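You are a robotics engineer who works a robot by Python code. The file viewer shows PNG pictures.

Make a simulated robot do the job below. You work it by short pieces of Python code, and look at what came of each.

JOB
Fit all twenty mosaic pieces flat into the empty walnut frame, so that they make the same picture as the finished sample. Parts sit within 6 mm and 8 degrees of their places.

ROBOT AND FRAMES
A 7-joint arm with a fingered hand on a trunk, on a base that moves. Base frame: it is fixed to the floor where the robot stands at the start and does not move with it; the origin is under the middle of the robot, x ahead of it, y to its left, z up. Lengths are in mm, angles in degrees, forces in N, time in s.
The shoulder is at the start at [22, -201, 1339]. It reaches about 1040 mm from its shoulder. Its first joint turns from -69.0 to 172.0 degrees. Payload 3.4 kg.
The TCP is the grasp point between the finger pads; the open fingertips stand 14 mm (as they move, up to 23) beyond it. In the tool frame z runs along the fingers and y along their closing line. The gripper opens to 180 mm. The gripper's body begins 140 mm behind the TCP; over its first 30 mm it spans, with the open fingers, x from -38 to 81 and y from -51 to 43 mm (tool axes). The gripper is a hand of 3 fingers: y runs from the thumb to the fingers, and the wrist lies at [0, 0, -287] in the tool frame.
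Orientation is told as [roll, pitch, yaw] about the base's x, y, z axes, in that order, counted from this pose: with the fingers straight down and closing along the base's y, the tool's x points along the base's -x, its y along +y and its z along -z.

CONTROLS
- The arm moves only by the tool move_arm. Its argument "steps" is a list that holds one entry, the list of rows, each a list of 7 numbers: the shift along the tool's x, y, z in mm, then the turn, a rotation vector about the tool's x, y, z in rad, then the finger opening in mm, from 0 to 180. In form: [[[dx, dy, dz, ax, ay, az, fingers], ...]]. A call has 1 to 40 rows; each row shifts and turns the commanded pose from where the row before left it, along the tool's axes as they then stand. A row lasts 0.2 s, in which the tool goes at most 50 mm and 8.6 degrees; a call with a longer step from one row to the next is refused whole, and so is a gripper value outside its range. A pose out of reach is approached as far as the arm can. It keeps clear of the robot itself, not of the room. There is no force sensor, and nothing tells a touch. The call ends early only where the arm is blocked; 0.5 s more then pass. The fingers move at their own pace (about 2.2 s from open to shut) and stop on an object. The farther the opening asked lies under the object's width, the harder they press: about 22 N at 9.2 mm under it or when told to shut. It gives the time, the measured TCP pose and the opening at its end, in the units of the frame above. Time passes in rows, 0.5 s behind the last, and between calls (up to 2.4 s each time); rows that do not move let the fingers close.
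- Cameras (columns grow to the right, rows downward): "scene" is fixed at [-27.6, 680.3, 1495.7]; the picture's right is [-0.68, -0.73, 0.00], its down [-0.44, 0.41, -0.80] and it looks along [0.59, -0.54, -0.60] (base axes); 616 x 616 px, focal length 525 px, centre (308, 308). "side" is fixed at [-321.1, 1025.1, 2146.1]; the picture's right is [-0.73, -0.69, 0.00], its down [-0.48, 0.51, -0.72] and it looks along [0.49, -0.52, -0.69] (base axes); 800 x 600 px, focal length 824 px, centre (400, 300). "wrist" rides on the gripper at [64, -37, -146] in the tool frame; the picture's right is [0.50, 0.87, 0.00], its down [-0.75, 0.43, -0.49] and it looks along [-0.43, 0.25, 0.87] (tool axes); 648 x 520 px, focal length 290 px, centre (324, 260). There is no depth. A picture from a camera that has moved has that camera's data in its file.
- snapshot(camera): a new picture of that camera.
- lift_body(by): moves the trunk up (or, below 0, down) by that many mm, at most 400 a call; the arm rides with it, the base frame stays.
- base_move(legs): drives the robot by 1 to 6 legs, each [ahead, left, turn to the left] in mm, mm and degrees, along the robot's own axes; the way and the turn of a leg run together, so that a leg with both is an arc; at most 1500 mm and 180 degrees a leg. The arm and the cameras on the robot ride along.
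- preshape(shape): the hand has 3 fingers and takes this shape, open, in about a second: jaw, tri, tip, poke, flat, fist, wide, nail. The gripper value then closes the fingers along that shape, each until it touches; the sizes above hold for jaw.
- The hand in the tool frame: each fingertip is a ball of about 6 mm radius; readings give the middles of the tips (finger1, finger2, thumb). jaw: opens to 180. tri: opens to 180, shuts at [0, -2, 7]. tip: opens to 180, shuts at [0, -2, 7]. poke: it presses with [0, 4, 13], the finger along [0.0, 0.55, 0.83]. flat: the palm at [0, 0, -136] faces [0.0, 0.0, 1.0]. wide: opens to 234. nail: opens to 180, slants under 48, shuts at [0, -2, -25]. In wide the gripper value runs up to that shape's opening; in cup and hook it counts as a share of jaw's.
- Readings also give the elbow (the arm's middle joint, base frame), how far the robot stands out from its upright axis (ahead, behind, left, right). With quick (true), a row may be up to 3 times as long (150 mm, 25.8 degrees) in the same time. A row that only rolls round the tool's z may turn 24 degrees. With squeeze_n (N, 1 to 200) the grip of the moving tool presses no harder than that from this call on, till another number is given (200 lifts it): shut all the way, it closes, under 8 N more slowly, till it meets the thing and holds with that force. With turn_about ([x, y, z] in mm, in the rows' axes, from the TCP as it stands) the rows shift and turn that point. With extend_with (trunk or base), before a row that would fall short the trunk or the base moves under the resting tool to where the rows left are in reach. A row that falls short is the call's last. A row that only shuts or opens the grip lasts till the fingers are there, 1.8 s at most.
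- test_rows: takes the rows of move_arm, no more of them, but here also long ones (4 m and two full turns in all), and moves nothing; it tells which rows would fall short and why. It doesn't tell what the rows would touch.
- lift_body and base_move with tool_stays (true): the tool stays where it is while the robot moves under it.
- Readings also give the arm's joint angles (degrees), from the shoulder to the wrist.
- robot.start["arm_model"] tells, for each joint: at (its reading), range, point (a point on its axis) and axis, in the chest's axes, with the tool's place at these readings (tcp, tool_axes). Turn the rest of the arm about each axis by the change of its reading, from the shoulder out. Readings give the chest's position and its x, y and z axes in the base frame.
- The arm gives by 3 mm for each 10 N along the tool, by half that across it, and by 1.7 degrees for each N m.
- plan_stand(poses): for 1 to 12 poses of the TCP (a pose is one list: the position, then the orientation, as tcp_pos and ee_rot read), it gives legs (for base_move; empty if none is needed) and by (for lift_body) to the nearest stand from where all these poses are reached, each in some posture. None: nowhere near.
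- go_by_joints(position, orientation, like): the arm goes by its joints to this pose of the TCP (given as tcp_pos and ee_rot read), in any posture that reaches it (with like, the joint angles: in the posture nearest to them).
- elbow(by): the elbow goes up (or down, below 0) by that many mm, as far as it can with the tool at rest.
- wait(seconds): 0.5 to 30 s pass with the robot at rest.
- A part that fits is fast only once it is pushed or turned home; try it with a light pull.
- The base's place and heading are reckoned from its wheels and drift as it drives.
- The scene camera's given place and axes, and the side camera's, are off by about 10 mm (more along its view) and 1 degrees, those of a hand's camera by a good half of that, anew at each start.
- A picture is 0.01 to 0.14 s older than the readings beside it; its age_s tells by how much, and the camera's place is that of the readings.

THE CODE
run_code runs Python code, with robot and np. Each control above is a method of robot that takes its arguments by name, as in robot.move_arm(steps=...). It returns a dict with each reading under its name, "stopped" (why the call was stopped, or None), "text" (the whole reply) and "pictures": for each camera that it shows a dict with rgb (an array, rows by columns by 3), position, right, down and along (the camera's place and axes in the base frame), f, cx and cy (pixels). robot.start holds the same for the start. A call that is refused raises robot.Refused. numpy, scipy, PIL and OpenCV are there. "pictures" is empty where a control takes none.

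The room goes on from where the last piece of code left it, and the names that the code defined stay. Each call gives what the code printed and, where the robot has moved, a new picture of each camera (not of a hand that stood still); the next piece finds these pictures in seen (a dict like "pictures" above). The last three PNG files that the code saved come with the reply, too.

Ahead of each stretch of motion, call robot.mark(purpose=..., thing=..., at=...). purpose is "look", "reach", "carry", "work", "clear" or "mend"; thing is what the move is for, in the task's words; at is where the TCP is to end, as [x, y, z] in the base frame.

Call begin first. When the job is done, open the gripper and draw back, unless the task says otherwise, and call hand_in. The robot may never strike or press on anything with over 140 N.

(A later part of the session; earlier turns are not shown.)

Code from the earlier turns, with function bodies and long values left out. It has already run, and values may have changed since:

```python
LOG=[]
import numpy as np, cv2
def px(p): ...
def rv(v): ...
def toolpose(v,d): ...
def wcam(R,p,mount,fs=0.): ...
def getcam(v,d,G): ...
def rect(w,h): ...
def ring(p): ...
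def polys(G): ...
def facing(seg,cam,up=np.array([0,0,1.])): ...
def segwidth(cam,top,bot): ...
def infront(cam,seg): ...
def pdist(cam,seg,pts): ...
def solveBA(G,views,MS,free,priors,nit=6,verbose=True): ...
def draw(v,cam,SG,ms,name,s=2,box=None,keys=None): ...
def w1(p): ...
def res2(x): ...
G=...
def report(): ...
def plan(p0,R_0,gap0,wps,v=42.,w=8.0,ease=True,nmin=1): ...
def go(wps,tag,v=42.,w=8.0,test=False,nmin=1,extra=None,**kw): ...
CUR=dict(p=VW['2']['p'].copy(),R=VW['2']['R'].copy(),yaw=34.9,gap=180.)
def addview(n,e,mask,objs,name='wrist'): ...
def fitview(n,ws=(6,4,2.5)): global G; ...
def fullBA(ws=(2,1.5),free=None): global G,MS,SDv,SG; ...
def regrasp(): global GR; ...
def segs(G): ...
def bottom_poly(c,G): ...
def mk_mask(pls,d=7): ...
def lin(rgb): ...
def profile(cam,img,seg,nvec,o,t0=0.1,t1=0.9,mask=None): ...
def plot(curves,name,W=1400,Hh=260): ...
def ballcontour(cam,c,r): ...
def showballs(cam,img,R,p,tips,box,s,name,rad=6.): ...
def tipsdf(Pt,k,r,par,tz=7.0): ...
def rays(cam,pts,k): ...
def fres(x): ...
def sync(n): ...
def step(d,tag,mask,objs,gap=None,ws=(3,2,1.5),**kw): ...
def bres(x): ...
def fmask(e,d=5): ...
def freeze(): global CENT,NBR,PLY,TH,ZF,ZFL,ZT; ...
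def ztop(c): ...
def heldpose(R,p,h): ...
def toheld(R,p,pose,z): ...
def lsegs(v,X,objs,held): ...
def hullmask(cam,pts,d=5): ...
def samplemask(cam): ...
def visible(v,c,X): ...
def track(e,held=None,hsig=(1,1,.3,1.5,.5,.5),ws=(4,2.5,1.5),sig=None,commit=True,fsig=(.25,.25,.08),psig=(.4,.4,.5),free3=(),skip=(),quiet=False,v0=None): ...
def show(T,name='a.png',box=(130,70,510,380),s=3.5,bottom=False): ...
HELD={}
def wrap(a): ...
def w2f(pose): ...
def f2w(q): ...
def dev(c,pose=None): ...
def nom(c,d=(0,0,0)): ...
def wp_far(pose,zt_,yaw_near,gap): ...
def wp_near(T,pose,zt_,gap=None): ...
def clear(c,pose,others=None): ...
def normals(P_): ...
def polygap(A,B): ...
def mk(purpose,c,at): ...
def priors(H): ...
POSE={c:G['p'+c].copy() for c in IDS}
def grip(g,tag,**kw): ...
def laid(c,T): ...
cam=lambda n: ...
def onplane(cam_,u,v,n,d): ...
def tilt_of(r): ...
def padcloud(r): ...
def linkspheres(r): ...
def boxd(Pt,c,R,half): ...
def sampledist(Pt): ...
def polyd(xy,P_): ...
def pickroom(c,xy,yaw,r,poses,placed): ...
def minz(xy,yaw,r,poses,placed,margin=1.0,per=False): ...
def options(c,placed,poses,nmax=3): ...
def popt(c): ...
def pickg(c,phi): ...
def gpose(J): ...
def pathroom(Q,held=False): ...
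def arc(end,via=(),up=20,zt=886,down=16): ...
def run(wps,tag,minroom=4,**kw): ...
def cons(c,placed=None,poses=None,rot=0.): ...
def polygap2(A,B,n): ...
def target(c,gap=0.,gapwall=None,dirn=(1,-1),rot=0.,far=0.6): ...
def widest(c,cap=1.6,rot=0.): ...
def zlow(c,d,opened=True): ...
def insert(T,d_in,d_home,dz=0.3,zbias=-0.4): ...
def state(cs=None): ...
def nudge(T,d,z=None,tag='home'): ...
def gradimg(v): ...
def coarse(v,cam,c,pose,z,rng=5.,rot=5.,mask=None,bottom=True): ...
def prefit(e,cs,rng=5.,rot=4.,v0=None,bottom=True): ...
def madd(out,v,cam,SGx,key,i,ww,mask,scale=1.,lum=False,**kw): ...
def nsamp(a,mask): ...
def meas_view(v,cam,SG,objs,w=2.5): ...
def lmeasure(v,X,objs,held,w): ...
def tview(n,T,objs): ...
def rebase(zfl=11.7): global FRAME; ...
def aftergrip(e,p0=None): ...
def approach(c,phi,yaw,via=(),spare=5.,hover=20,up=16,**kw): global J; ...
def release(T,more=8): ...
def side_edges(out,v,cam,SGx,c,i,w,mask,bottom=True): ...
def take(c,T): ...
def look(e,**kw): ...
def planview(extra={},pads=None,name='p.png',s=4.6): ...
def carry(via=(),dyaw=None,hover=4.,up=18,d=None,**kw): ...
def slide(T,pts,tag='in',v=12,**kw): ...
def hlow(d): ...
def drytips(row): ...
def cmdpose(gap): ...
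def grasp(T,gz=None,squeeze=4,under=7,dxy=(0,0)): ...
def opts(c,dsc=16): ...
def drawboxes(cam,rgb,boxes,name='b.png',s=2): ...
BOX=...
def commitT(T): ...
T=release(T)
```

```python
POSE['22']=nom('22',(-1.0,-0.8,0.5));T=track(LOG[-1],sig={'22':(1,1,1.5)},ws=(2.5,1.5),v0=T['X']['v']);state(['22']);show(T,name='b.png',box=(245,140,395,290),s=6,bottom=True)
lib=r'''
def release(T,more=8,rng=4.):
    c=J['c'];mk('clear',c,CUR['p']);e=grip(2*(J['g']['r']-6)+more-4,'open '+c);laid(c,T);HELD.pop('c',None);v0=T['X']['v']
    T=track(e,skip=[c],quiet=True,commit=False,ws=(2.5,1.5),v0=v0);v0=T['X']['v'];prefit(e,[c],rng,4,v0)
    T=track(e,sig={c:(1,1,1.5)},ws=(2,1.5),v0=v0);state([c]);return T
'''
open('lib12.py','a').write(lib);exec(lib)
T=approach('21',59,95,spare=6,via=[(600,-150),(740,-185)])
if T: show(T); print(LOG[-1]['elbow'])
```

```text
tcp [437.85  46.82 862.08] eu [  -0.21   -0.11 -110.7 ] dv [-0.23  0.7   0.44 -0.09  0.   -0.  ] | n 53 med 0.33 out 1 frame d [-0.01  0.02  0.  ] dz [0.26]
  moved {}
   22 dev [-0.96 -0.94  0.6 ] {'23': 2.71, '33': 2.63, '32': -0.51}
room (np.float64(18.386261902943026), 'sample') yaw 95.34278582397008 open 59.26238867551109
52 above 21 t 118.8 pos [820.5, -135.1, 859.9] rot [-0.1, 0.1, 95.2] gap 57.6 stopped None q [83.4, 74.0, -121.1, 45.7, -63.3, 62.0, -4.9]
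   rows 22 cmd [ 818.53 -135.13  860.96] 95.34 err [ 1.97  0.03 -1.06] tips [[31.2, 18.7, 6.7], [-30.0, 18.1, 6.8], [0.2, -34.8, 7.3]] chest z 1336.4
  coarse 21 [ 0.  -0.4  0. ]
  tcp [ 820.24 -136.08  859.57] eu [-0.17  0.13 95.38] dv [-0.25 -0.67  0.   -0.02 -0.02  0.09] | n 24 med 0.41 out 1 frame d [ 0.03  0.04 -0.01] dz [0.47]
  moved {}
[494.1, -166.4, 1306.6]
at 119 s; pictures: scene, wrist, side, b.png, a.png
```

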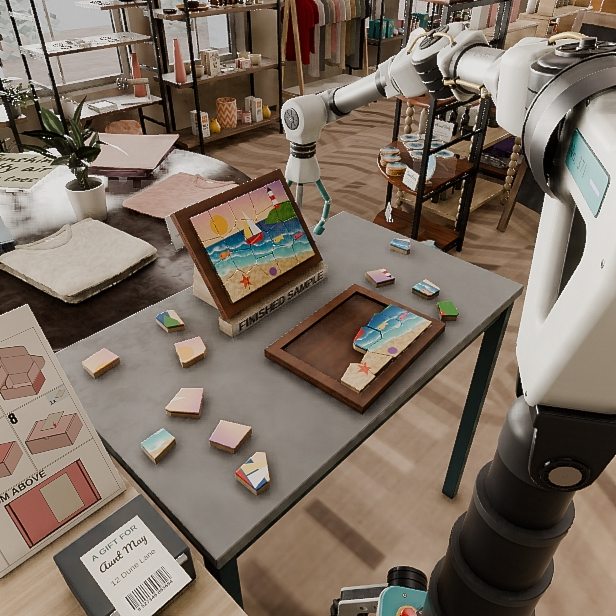

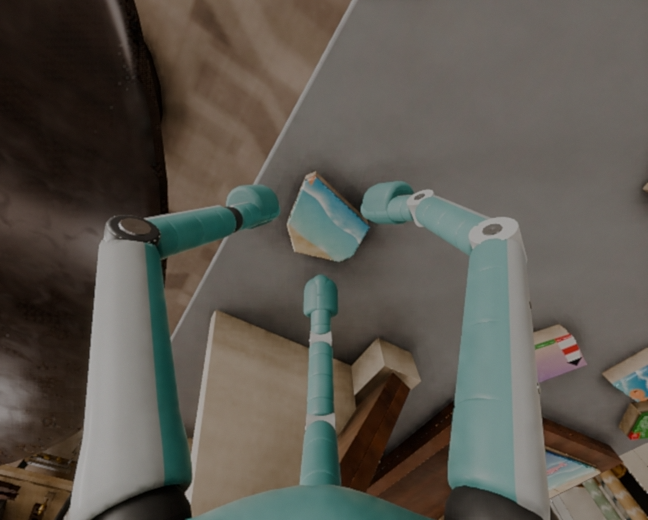

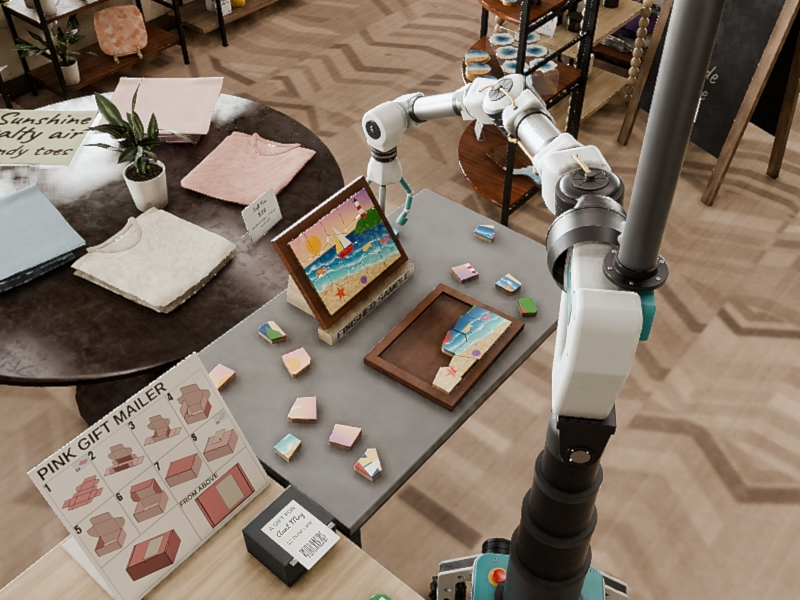

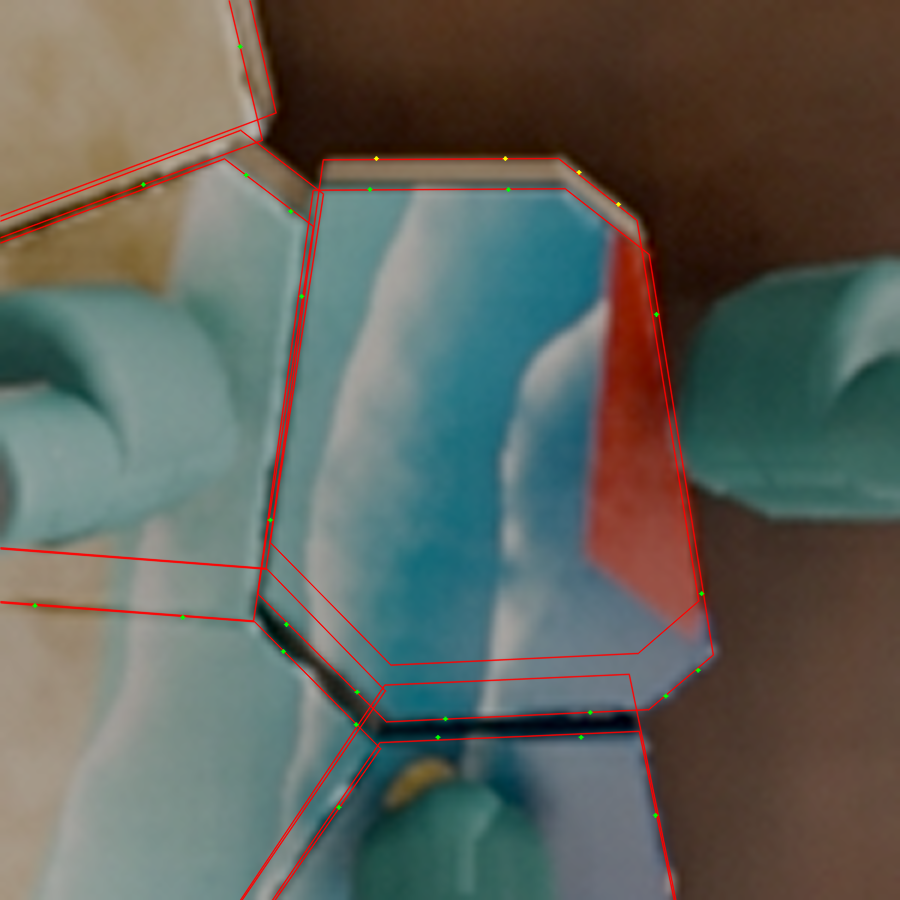

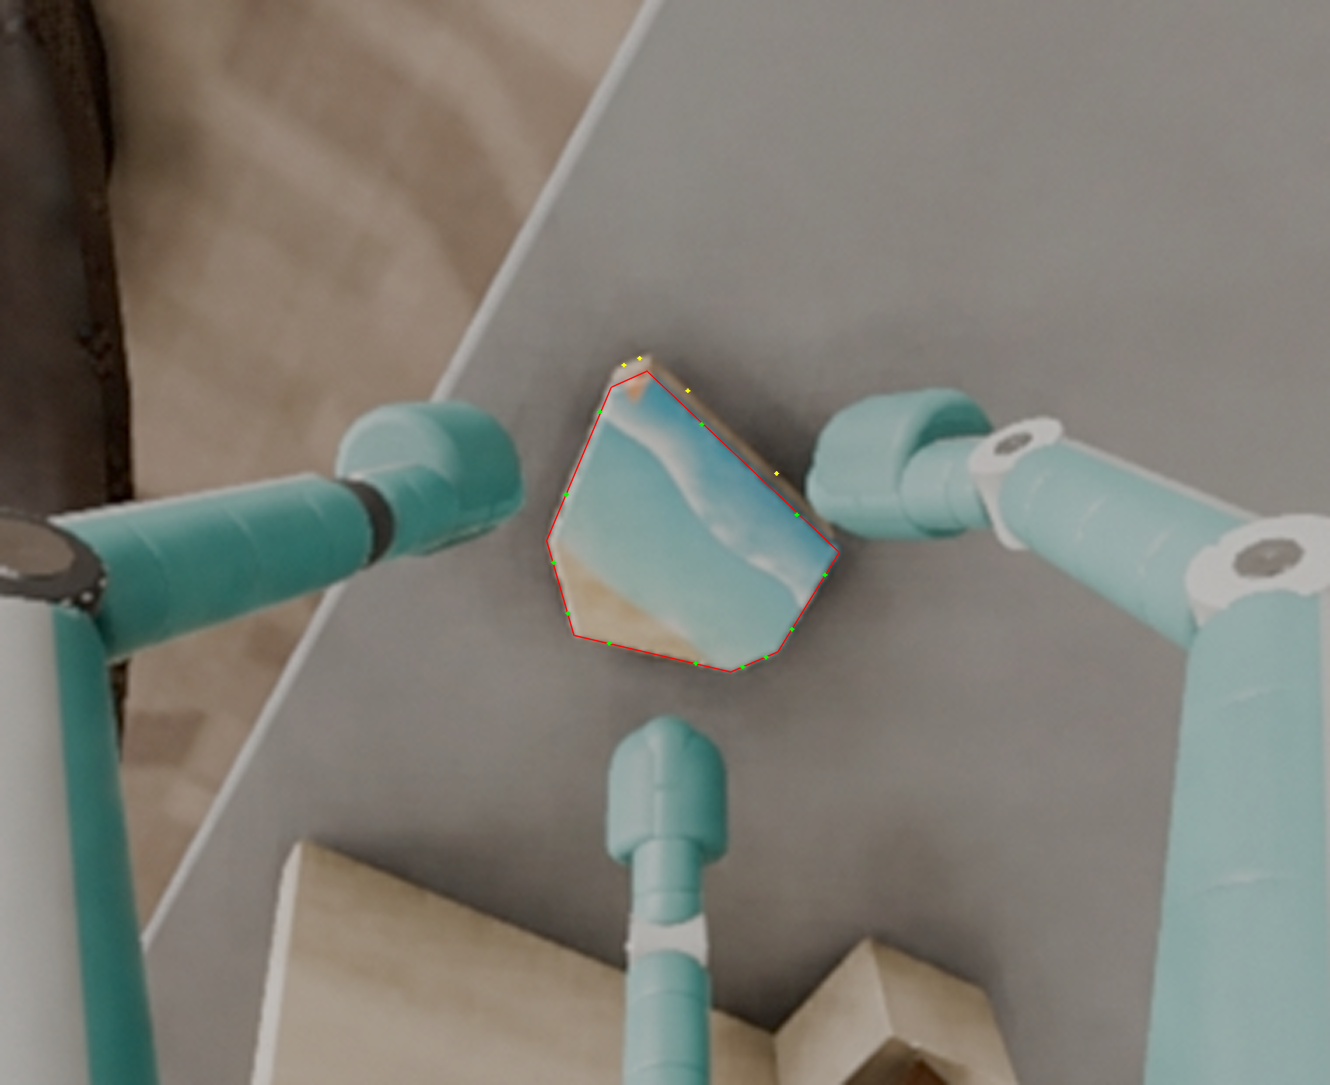

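```python
T=grasp(T,gz=16.6);show(T,box=(245,160,395,305),s=7,bottom=True)
c='21';print(cons(c));print(widest(c),target(c,-.4,-.5));pose=nom(c,(2.6,-1.5,0));w=wp_far(pose,0,185,0)
planview({c:pose},(np.array(w[:2]),w[3],J['g']['r']-2.8))
```

```text
53 grip 21 t 121.7 pos [816.1, -135.0, 842.1] rot [0.0, 0.1, 95.2] gap 44.4 stopped None q [81.9, 72.7, -124.2, 44.8, -59.4, 59.4, -6.0]
   rows 6 cmd [ 816.9  -134.24  841.95] 95.21 err [-0.8  -0.76  0.15] tips [[23.6, 14.5, 6.6], [-24.6, 13.3, 7.0], [0.1, -28.1, 5.4]] chest z 1337.2
  coarse 21 [-3.6  0.8 -1. ]
  free fit z,tilt [ 0.85 -0.1   0.35] +- [1.04 1.08 1.1 ]
  tcp [ 815.56 -135.74  841.38] eu [-0.13  0.12 95.36] dv [-0.52 -0.88 -0.42 -0.03 -0.11  0.1 ] | n 25 med 0.39 out 2 frame d [ 0.05 -0.02 -0.01] dz [0.42]
  moved {'21': [-0.4, 0.1, -0.1]}
held [ 0.73  3.63 16.62 89.81 -0.13 -0.12]
  grip centre in tool [-1.38  0.76 16.62] width 47.3 read 44.4 edges 8
[('22', array([1.  , 0.05]), np.float64(-0.5264300401735866)), ('32', array([ 0.82, -0.57]), np.float64(3.253038141307723)), ('31', array([ 0.24, -0.97]), np.float64(-2.522551901427498)), ('30', array([-0.76, -0.65]), np.float64(0.6853699464611793))]
(array([-2.34,  4.1 ,  0.  ]), np.float64(1.6)) [-0.24  2.13  0.  ]
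at 122 s; pictures: scene, wrist, side, a.png, p.png
```

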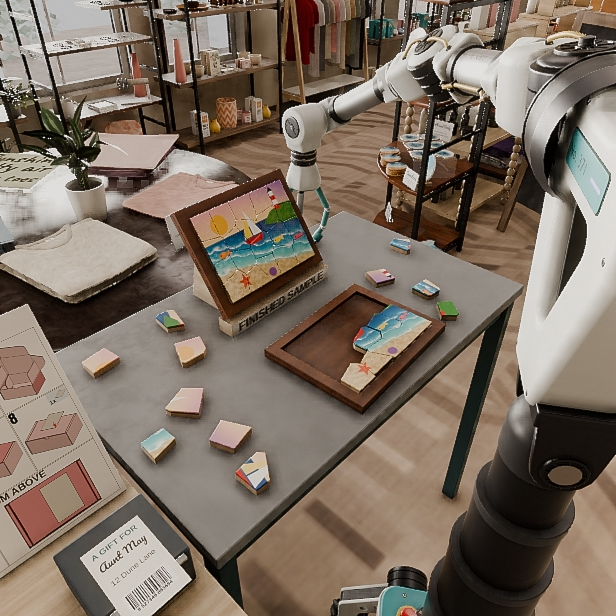

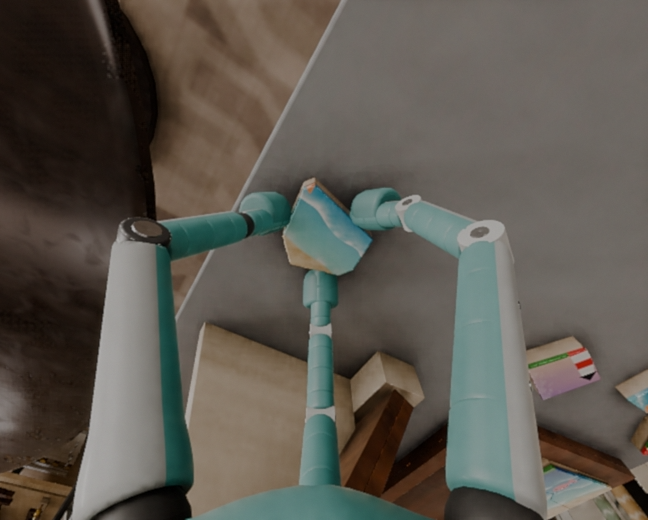

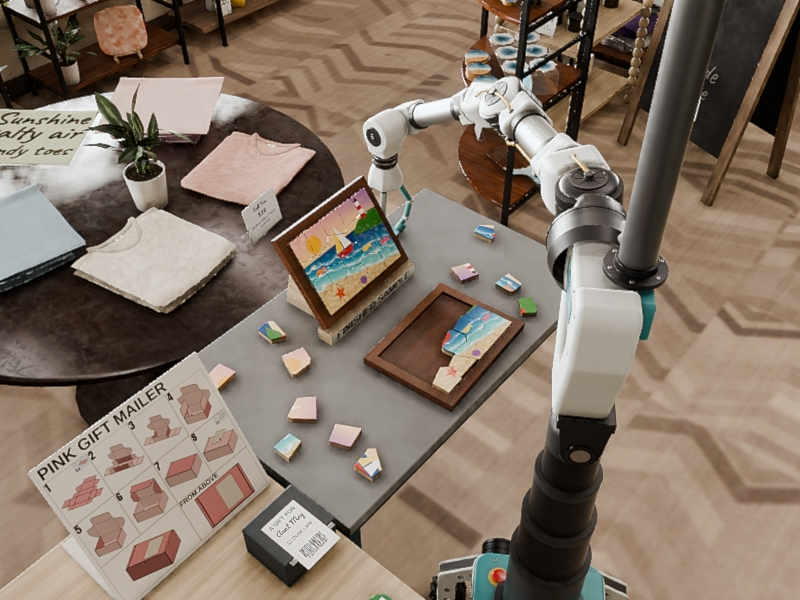

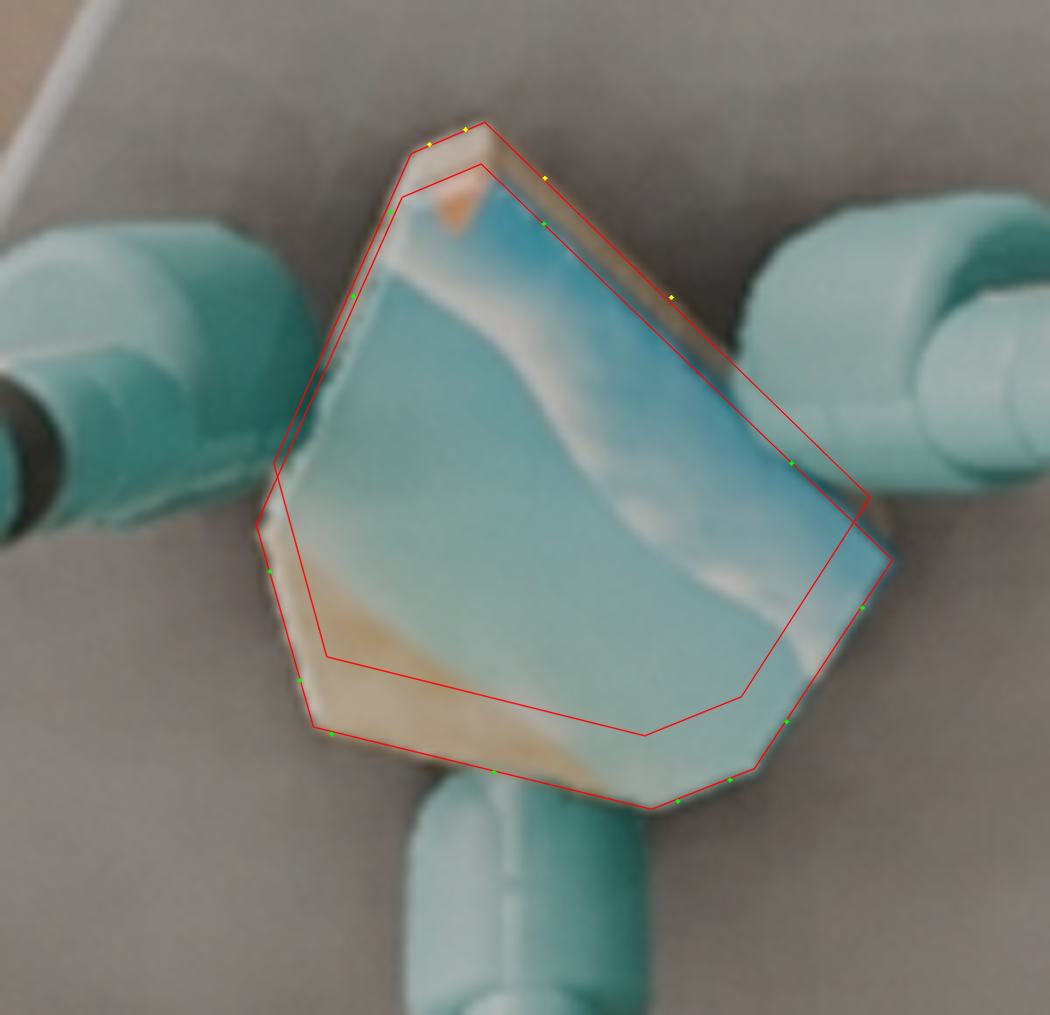

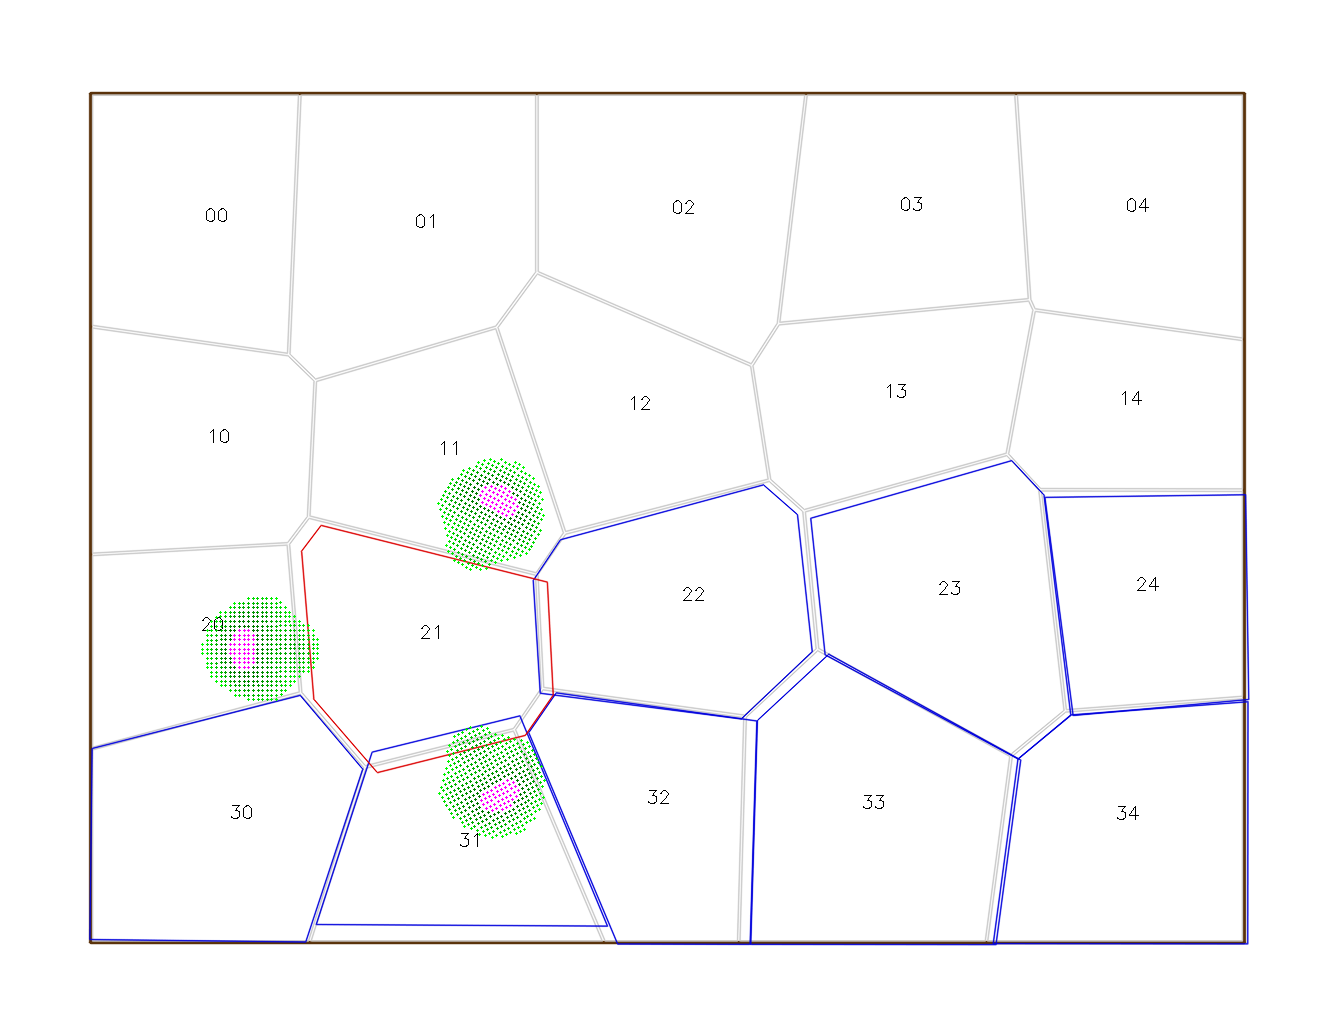

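```python
T=carry(d=(-2.5,4.6,0),via=[(745,-185),(600,-140)])
if T: show(T); print([(d,round(hlow(d),1)) for d in [(-2.5,4.6,0),(2.7,-1.6,0)]]); state(['30','31','32','22'])
```

```text
entry (-2.5, 4.6, 0) {'22': 1.74, '32': 7.92, '31': 2.55, '30': 1.81} home [-0.34  2.21  0.  ]
54 hover 21 t 125.8 pos [428.0, 117.9, 873.0] rot [-0.2, -0.6, -173.7] gap 43.1 stopped None q [88.8, 79.8, -121.7, 130.9, -113.0, 65.8, -5.4]
   rows 17 cmd [430.05 115.99 871.01] 186.37 err [-2.05  1.91  1.99] tips [[23.6, 14.5, 6.6], [-24.6, 15.5, 6.9], [-0.2, -27.2, 7.4]] chest z 1337.3
  tcp [428.7  116.67 872.38] eu [  -0.24   -0.56 -173.64] dv [ 0.7  -0.49  0.01  0.03  0.05  0.02] | n 41 med 0.25 out 1 frame d [0.05 0.19 0.04] dz [0.27]
  held [ 1.13  3.95 16.61 89.95 -0.14  0.25] +- [0.19 0.16 0.28 0.37 0.5  0.51] change [ 0.41  0.32 -0.01  0.14 -0.01  0.37] edges 7 
   world [430.1  112.91 -83.69] top 855.74 lean [ 0.31 -0.06]
  moved {}
  dev [-2.9   3.54  0.09] gaps {'22': 2.43, '32': 7.85, '31': 1.66, '30': 0.74} bottom over floor 19.3
[((-2.5, 4.6, 0), np.float64(8.7)), ((2.7, -1.6, 0), np.float64(8.7))]
   30 dev [-0.07 -0.19 -0.65] {'31': 0.74, 'B': -0.05, 'L': 0.09}
   31 dev [ 1.43  3.36 -0.36] {'32': 0.43, 'B': 3.5, '30': 0.74}
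   32 dev [ 3.04 -0.72 -0.16] {'22': -0.39, '33': 0.02, 'B': -0.44, '31': 0.43}
   22 dev [-0.74 -0.87  0.53] {'23': 2.76, '33': 2.7, '32': -0.39}
at 126 s; pictures: scene, wrist, side, a.png
```

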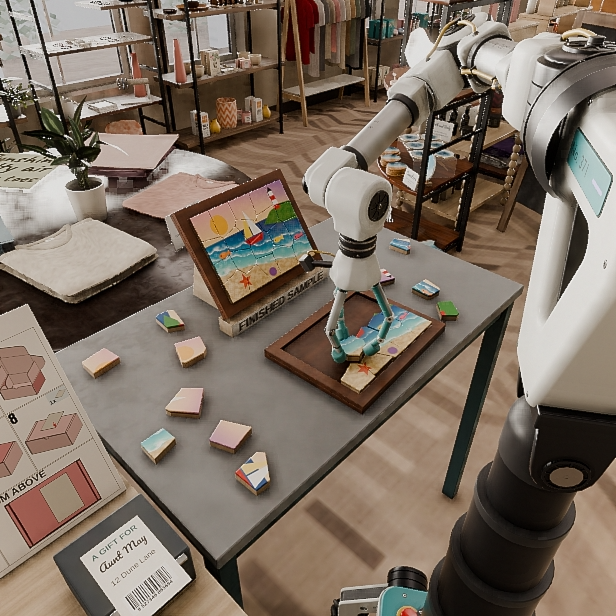

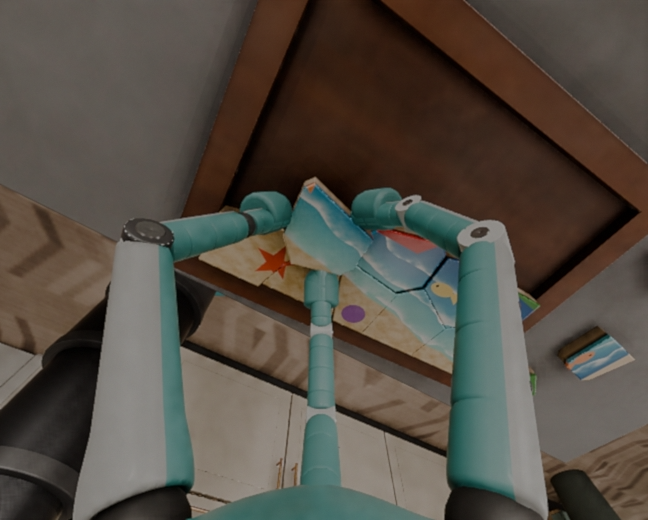

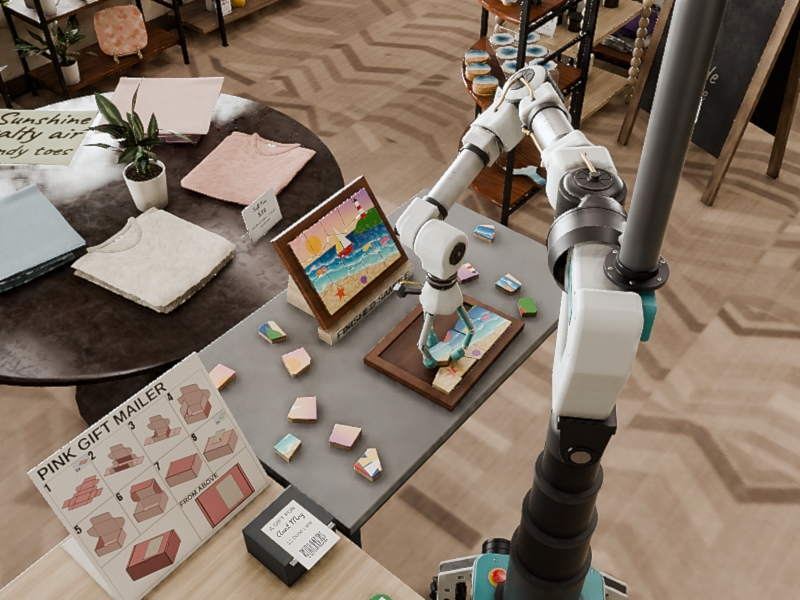

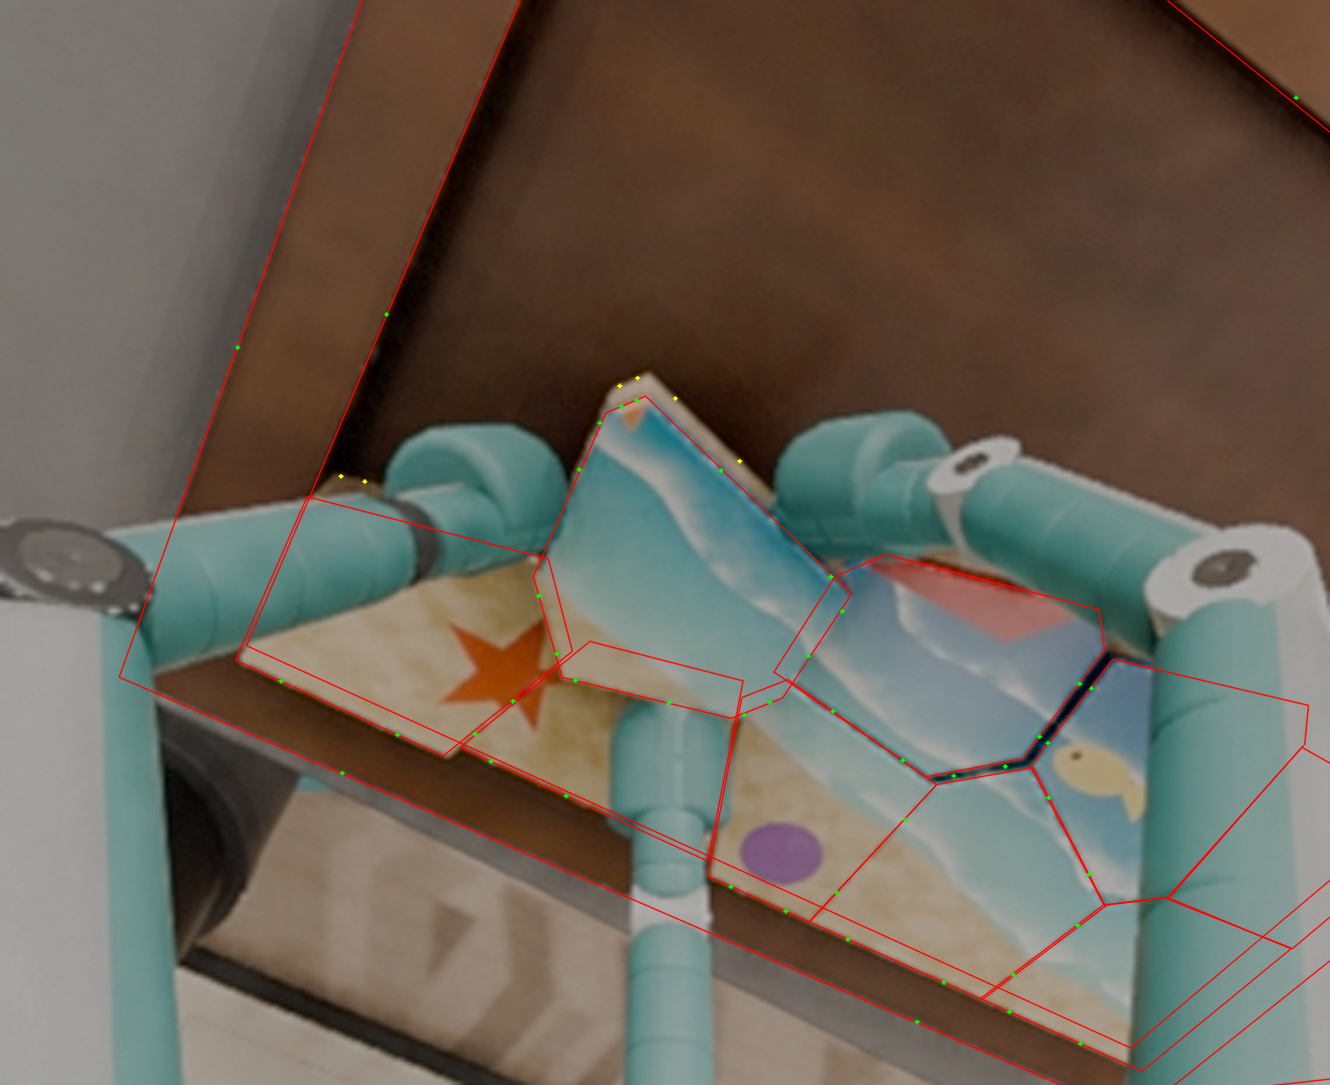

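```python
POSE['31']=nom('31',(2.6,0,0));POSE['22']=nom('22',(1.8,-1.2,0.3))
T=slide(T,[((-2.2,4.6,0),9.7),((2.9,-1.6,0),9.7)]); show(T); state(['30','31','32','22','23'])
```

```text
55 in 21 t 127.5 pos [424.3, 109.8, 861.9] rot [-0.2, 0.0, -173.5] gap 43.1 stopped None q [87.2, 80.1, -122.2, 131.2, -115.6, 64.7, -4.5]
   rows 3 tips [[23.6, 14.5, 6.6], [-25.3, 13.8, 7.4], [-0.2, -27.2, 7.4]]
  tcp [424.76 110.34 862.12] eu [  -0.19   -0.03 -173.59] dv [ 0.63 -0.11  0.09 -0.01  0.04  0.01] | n 42 med 0.23 out 1 frame d [-0.04  0.03  0.03] dz [0.21]
  held [ 1.13  3.93 16.57 89.42 -0.37  0.32] +- [0.18 0.16 0.28 0.33 0.51 0.5 ] change [ 0.   -0.03 -0.05 -0.53 -0.23  0.25] edges 7 
   world [426.3  106.62 -84.17] top 845.53 lean [-0.3   0.14]
  moved {'30': [0.2, -0.6, -0.1], '31': [0.4, -0.3, 0.2]}
  dev [ 2.96 -0.85 -0.42] gaps {'22': -0.7, '32': 0.75, '31': -0.84, '30': 1.76} bottom over floor 9.1
   30 dev [ 0.56 -0.   -0.73] {'31': 2.42, 'B': 0.11, 'L': 0.68}
   31 dev [2.94 0.43 0.12] {'32': 0.16, 'B': 0.69, '30': 2.42}
   32 dev [ 3.24 -0.81 -0.32] {'22': -0.12, '33': -0.17, 'B': -0.58, '31': 0.16}
   22 dev [ 1.85 -1.01  0.33] {'23': 0.45, '33': 0.93, '32': -0.12}
   23 dev [ 1.79 -1.17  0.24] {'24': -0.18, '34': 0.03, '33': -0.19, '22': 0.45}
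at 128 s; pictures: scene, wrist, side, a.png
```

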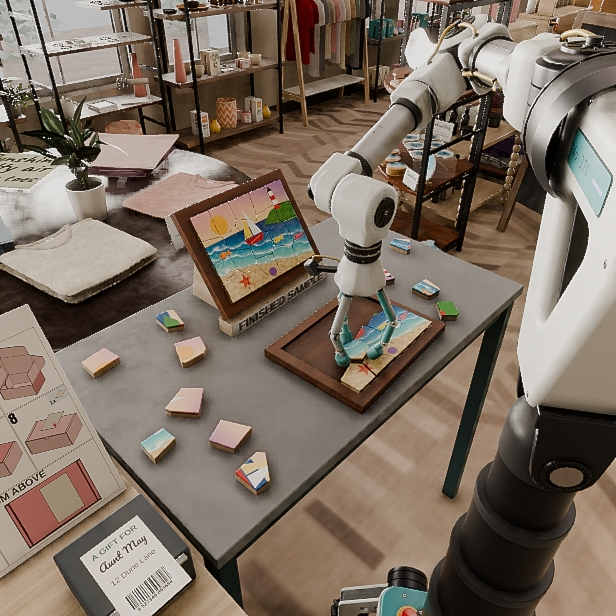

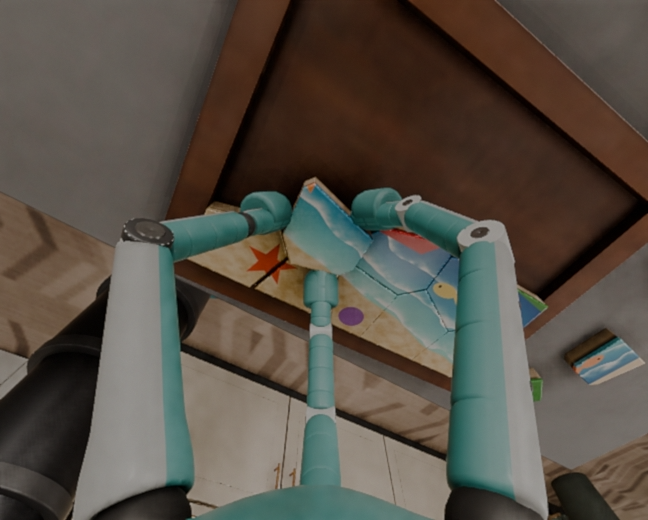

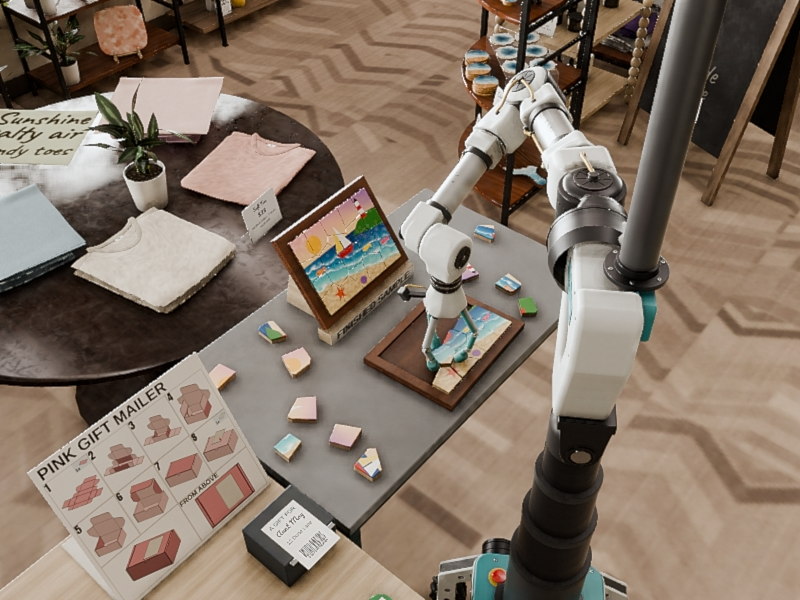

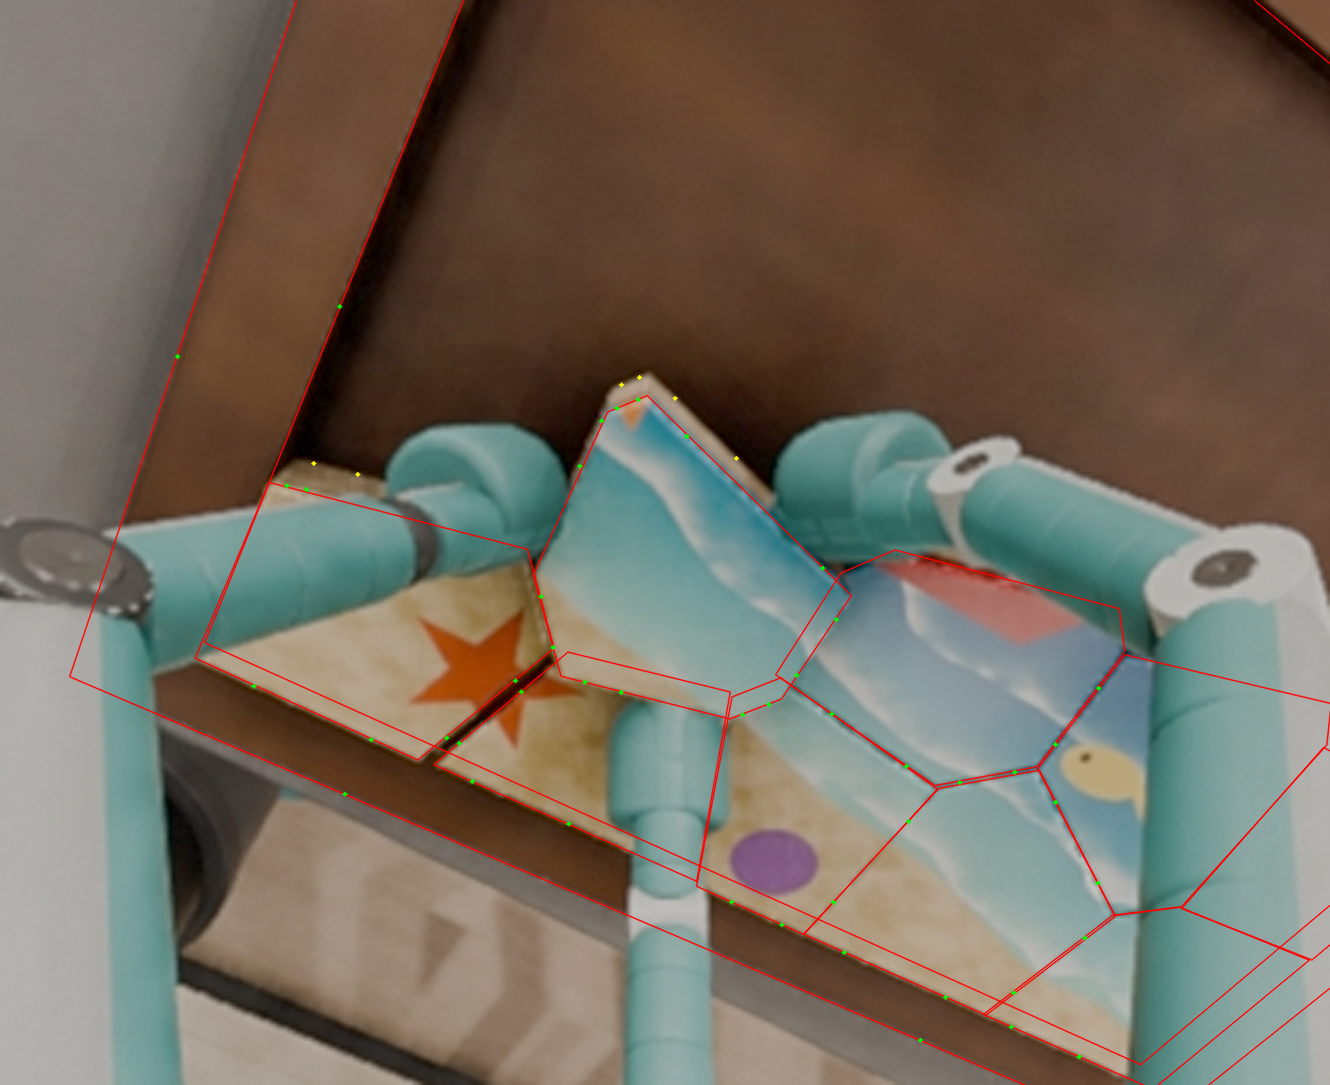

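```python
T=release(T); show(T); opts('20')
```

```text
56 open 21 t 128.9 pos [425.4, 110.4, 860.3] rot [-0.1, 0.0, -173.6] gap 50.6 stopped None q [87.2, 80.1, -122.1, 131.0, -115.5, 64.6, -4.6]
   tips [[26.5, 14.8, 7.1], [-26.5, 16.1, 6.0], [0.2, -30.4, 6.7]]
  coarse 21 [1.6 0.8 1. ]
  tcp [425.93 110.65 861.38] eu [  -0.16   -0.04 -173.6 ] dv [ 0.24 -0.04  0.76 -0.02  0.09  0.03] | n 43 med 0.23 out 1 frame d [0.09 0.07 0.01] dz [0.15]
  moved {'21': [-0.4, -0.6, 0.4]}
   21 dev [2.98 0.24 0.93] {'22': -0.48, '32': 1.3, '31': 0.17, '30': 2.4}
phi  69 r 26.7 mg 9.8 off [24.  9. 24.] sc 28 drop [-4.8  9.1  2.5] | 70->75 (thumb 69) room -4 sample; 190->195 (thumb 189) room -12 sample; 310->315 (thumb 309) room -4 sample; 
phi  65 r 26.7 mg 10.2 off [28.  5. 20.] sc 32 drop [1.6 9.1 2.5] | 66->71 (thumb 65) room -4 sample; 186->191 (thumb 185) room -7 sample; 306->311 (thumb 305) room -4 sample; 
phi  73 r 26.8 mg 8.5 off [20. 13. 28.] sc 33 drop [-4.8  9.1  2.5] | 74->79 (thumb 73) room -3 sample; 194->199 (thumb 193) room -17 sample; 314->319 (thumb 313) room -3 sample; 
phi  61 r 26.9 mg 8.2 off [32.  1. 16.] sc 37 drop [4.6 9.1 2.5] | 62->67 (thumb 61) room -4 sample; 182->187 (thumb 181) room -4 sample; 302->307 (thumb 301) room -4 sample; 
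phi  77 r 27.1 mg 7.2 off [16. 17. 32.] sc 42 drop [-4.8  9.1  2.5] | 78->83 (thumb 77) room -2 sample; 198->203 (thumb 197) room -21 sample; 318->323 (thumb 317) room -2 sample;
at 129 s; pictures: scene, wrist, side, a.png
```

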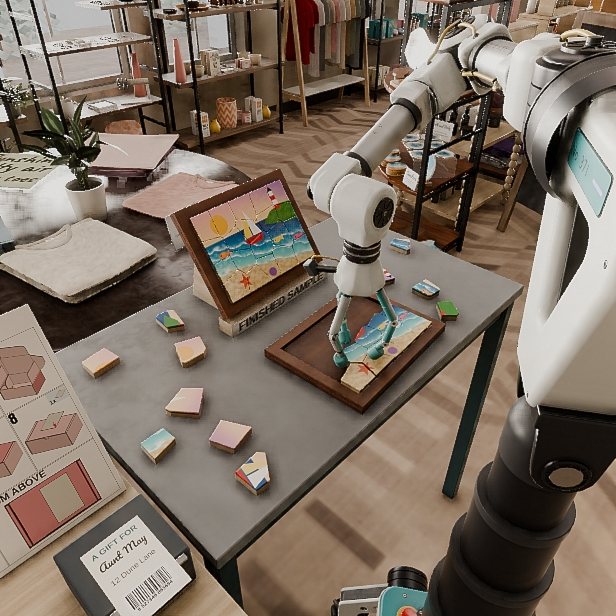

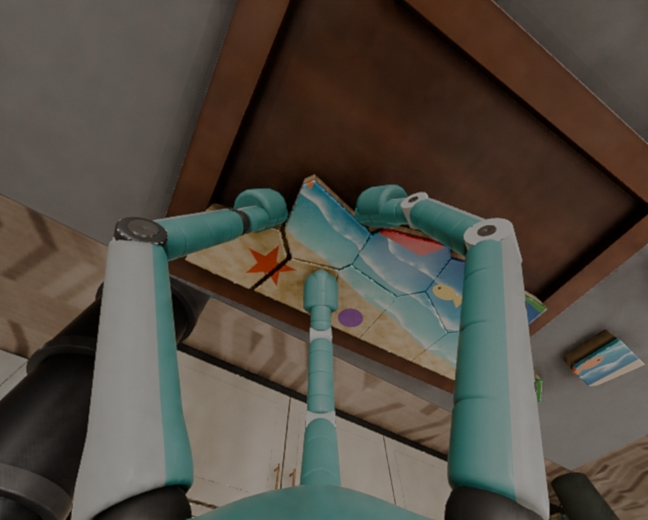

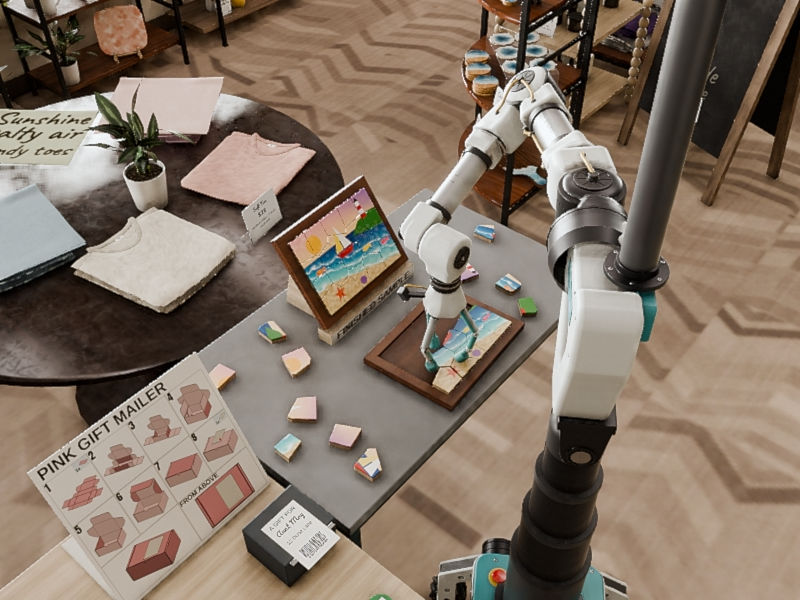

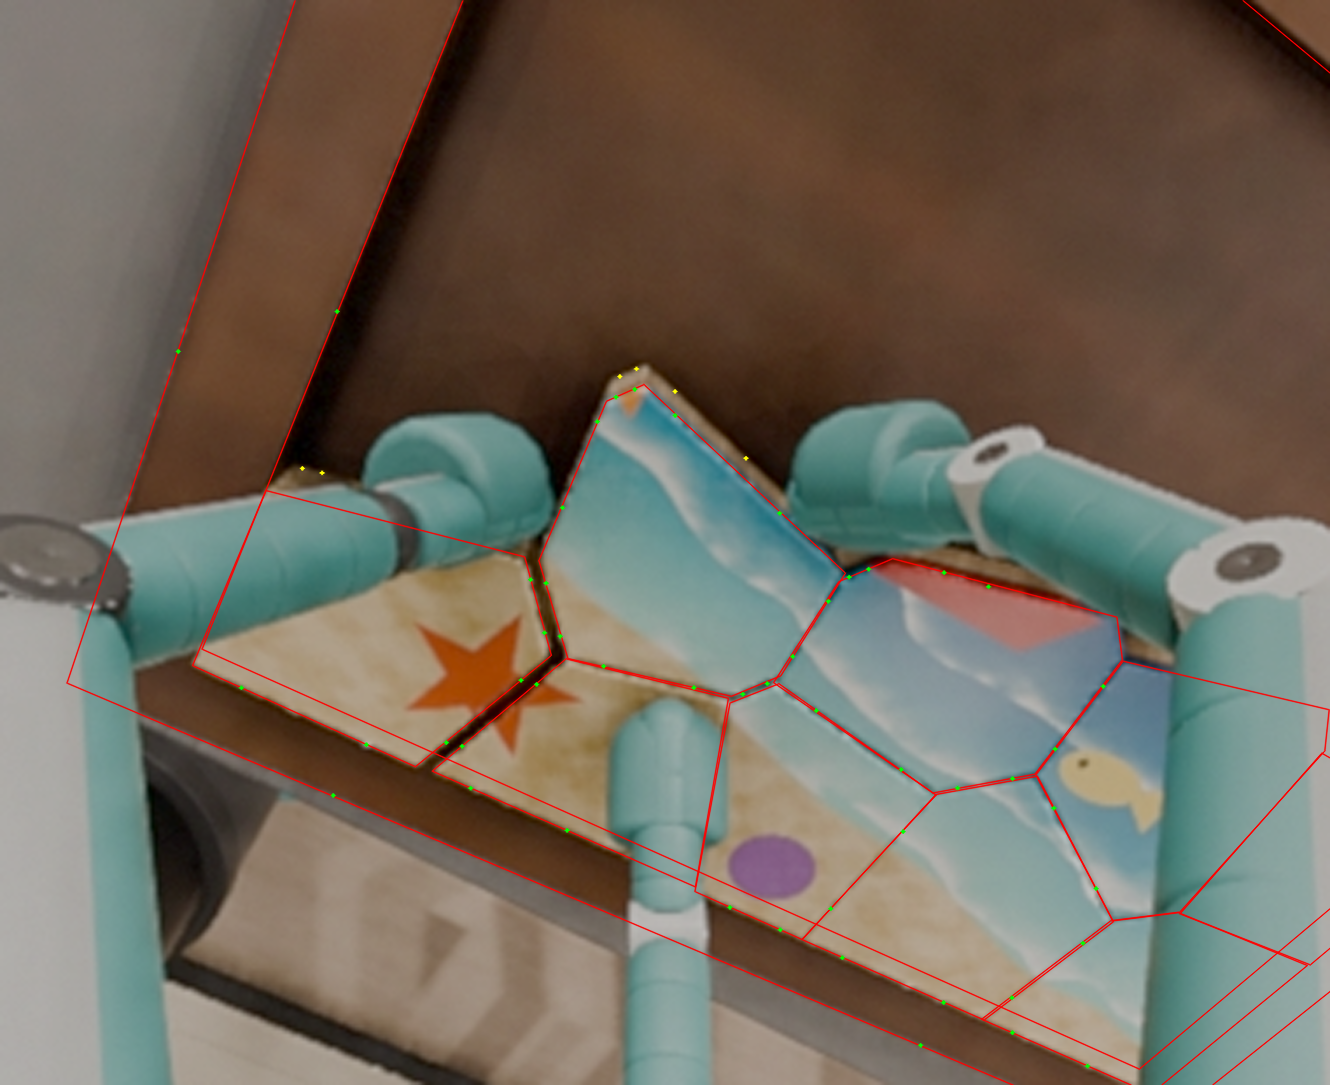

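```python
lib=r'''
_e1=np.array([136,8,277.]);_e1/=np.linalg.norm(_e1);_e2=np.array([-0.06,1,0.]);_e2-=_e1*(_e2@_e1);_e2/=np.linalg.norm(_e2);_Rs=np.c_[_e1,_e2,np.cross(_e1,_e2)]
BOX=BOX[:3]+[(np.array([547,557,942.])+_e2*148,_Rs,np.array([157,152,7.])),(np.array([600,720,900.]),np.eye(3),np.array([70,140,100.]))]
def sampledist(Pt): return np.minimum.reduce([boxd(Pt,*b) for b in BOX])
'''
open('lib12.py','a').write(lib);exec(lib)
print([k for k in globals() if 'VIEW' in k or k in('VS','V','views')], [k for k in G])
drawboxes(seen['side'],seen['side']['rgb'],BOX[3:],'b.png',1.6)
drawboxes(LOG[47]['T']['cam'],LOG[47]['pics']['wrist']['rgb'],BOX[3:],'c.png',1.6)
opts('20')
```

```text
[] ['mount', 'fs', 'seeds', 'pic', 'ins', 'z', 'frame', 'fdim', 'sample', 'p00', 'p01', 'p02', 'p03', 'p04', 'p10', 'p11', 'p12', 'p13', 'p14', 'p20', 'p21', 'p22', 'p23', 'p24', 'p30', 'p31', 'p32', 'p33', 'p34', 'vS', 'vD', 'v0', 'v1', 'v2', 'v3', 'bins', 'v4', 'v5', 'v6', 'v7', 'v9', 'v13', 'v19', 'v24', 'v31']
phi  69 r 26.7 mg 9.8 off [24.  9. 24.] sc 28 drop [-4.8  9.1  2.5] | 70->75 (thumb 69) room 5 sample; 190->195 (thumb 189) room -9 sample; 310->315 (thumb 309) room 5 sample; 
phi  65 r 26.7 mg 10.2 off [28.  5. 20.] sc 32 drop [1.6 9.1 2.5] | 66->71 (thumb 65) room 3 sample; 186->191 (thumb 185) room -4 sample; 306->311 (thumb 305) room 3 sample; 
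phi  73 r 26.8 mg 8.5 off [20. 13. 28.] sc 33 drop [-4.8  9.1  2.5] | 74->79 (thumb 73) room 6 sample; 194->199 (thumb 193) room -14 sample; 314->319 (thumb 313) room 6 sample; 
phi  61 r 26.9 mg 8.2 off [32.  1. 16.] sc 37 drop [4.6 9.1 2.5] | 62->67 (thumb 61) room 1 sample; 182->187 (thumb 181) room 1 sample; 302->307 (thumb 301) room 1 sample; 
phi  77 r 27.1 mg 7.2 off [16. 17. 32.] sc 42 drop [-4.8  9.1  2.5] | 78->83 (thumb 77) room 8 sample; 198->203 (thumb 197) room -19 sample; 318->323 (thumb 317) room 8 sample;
at 129 s; pictures: b.png, c.png
```

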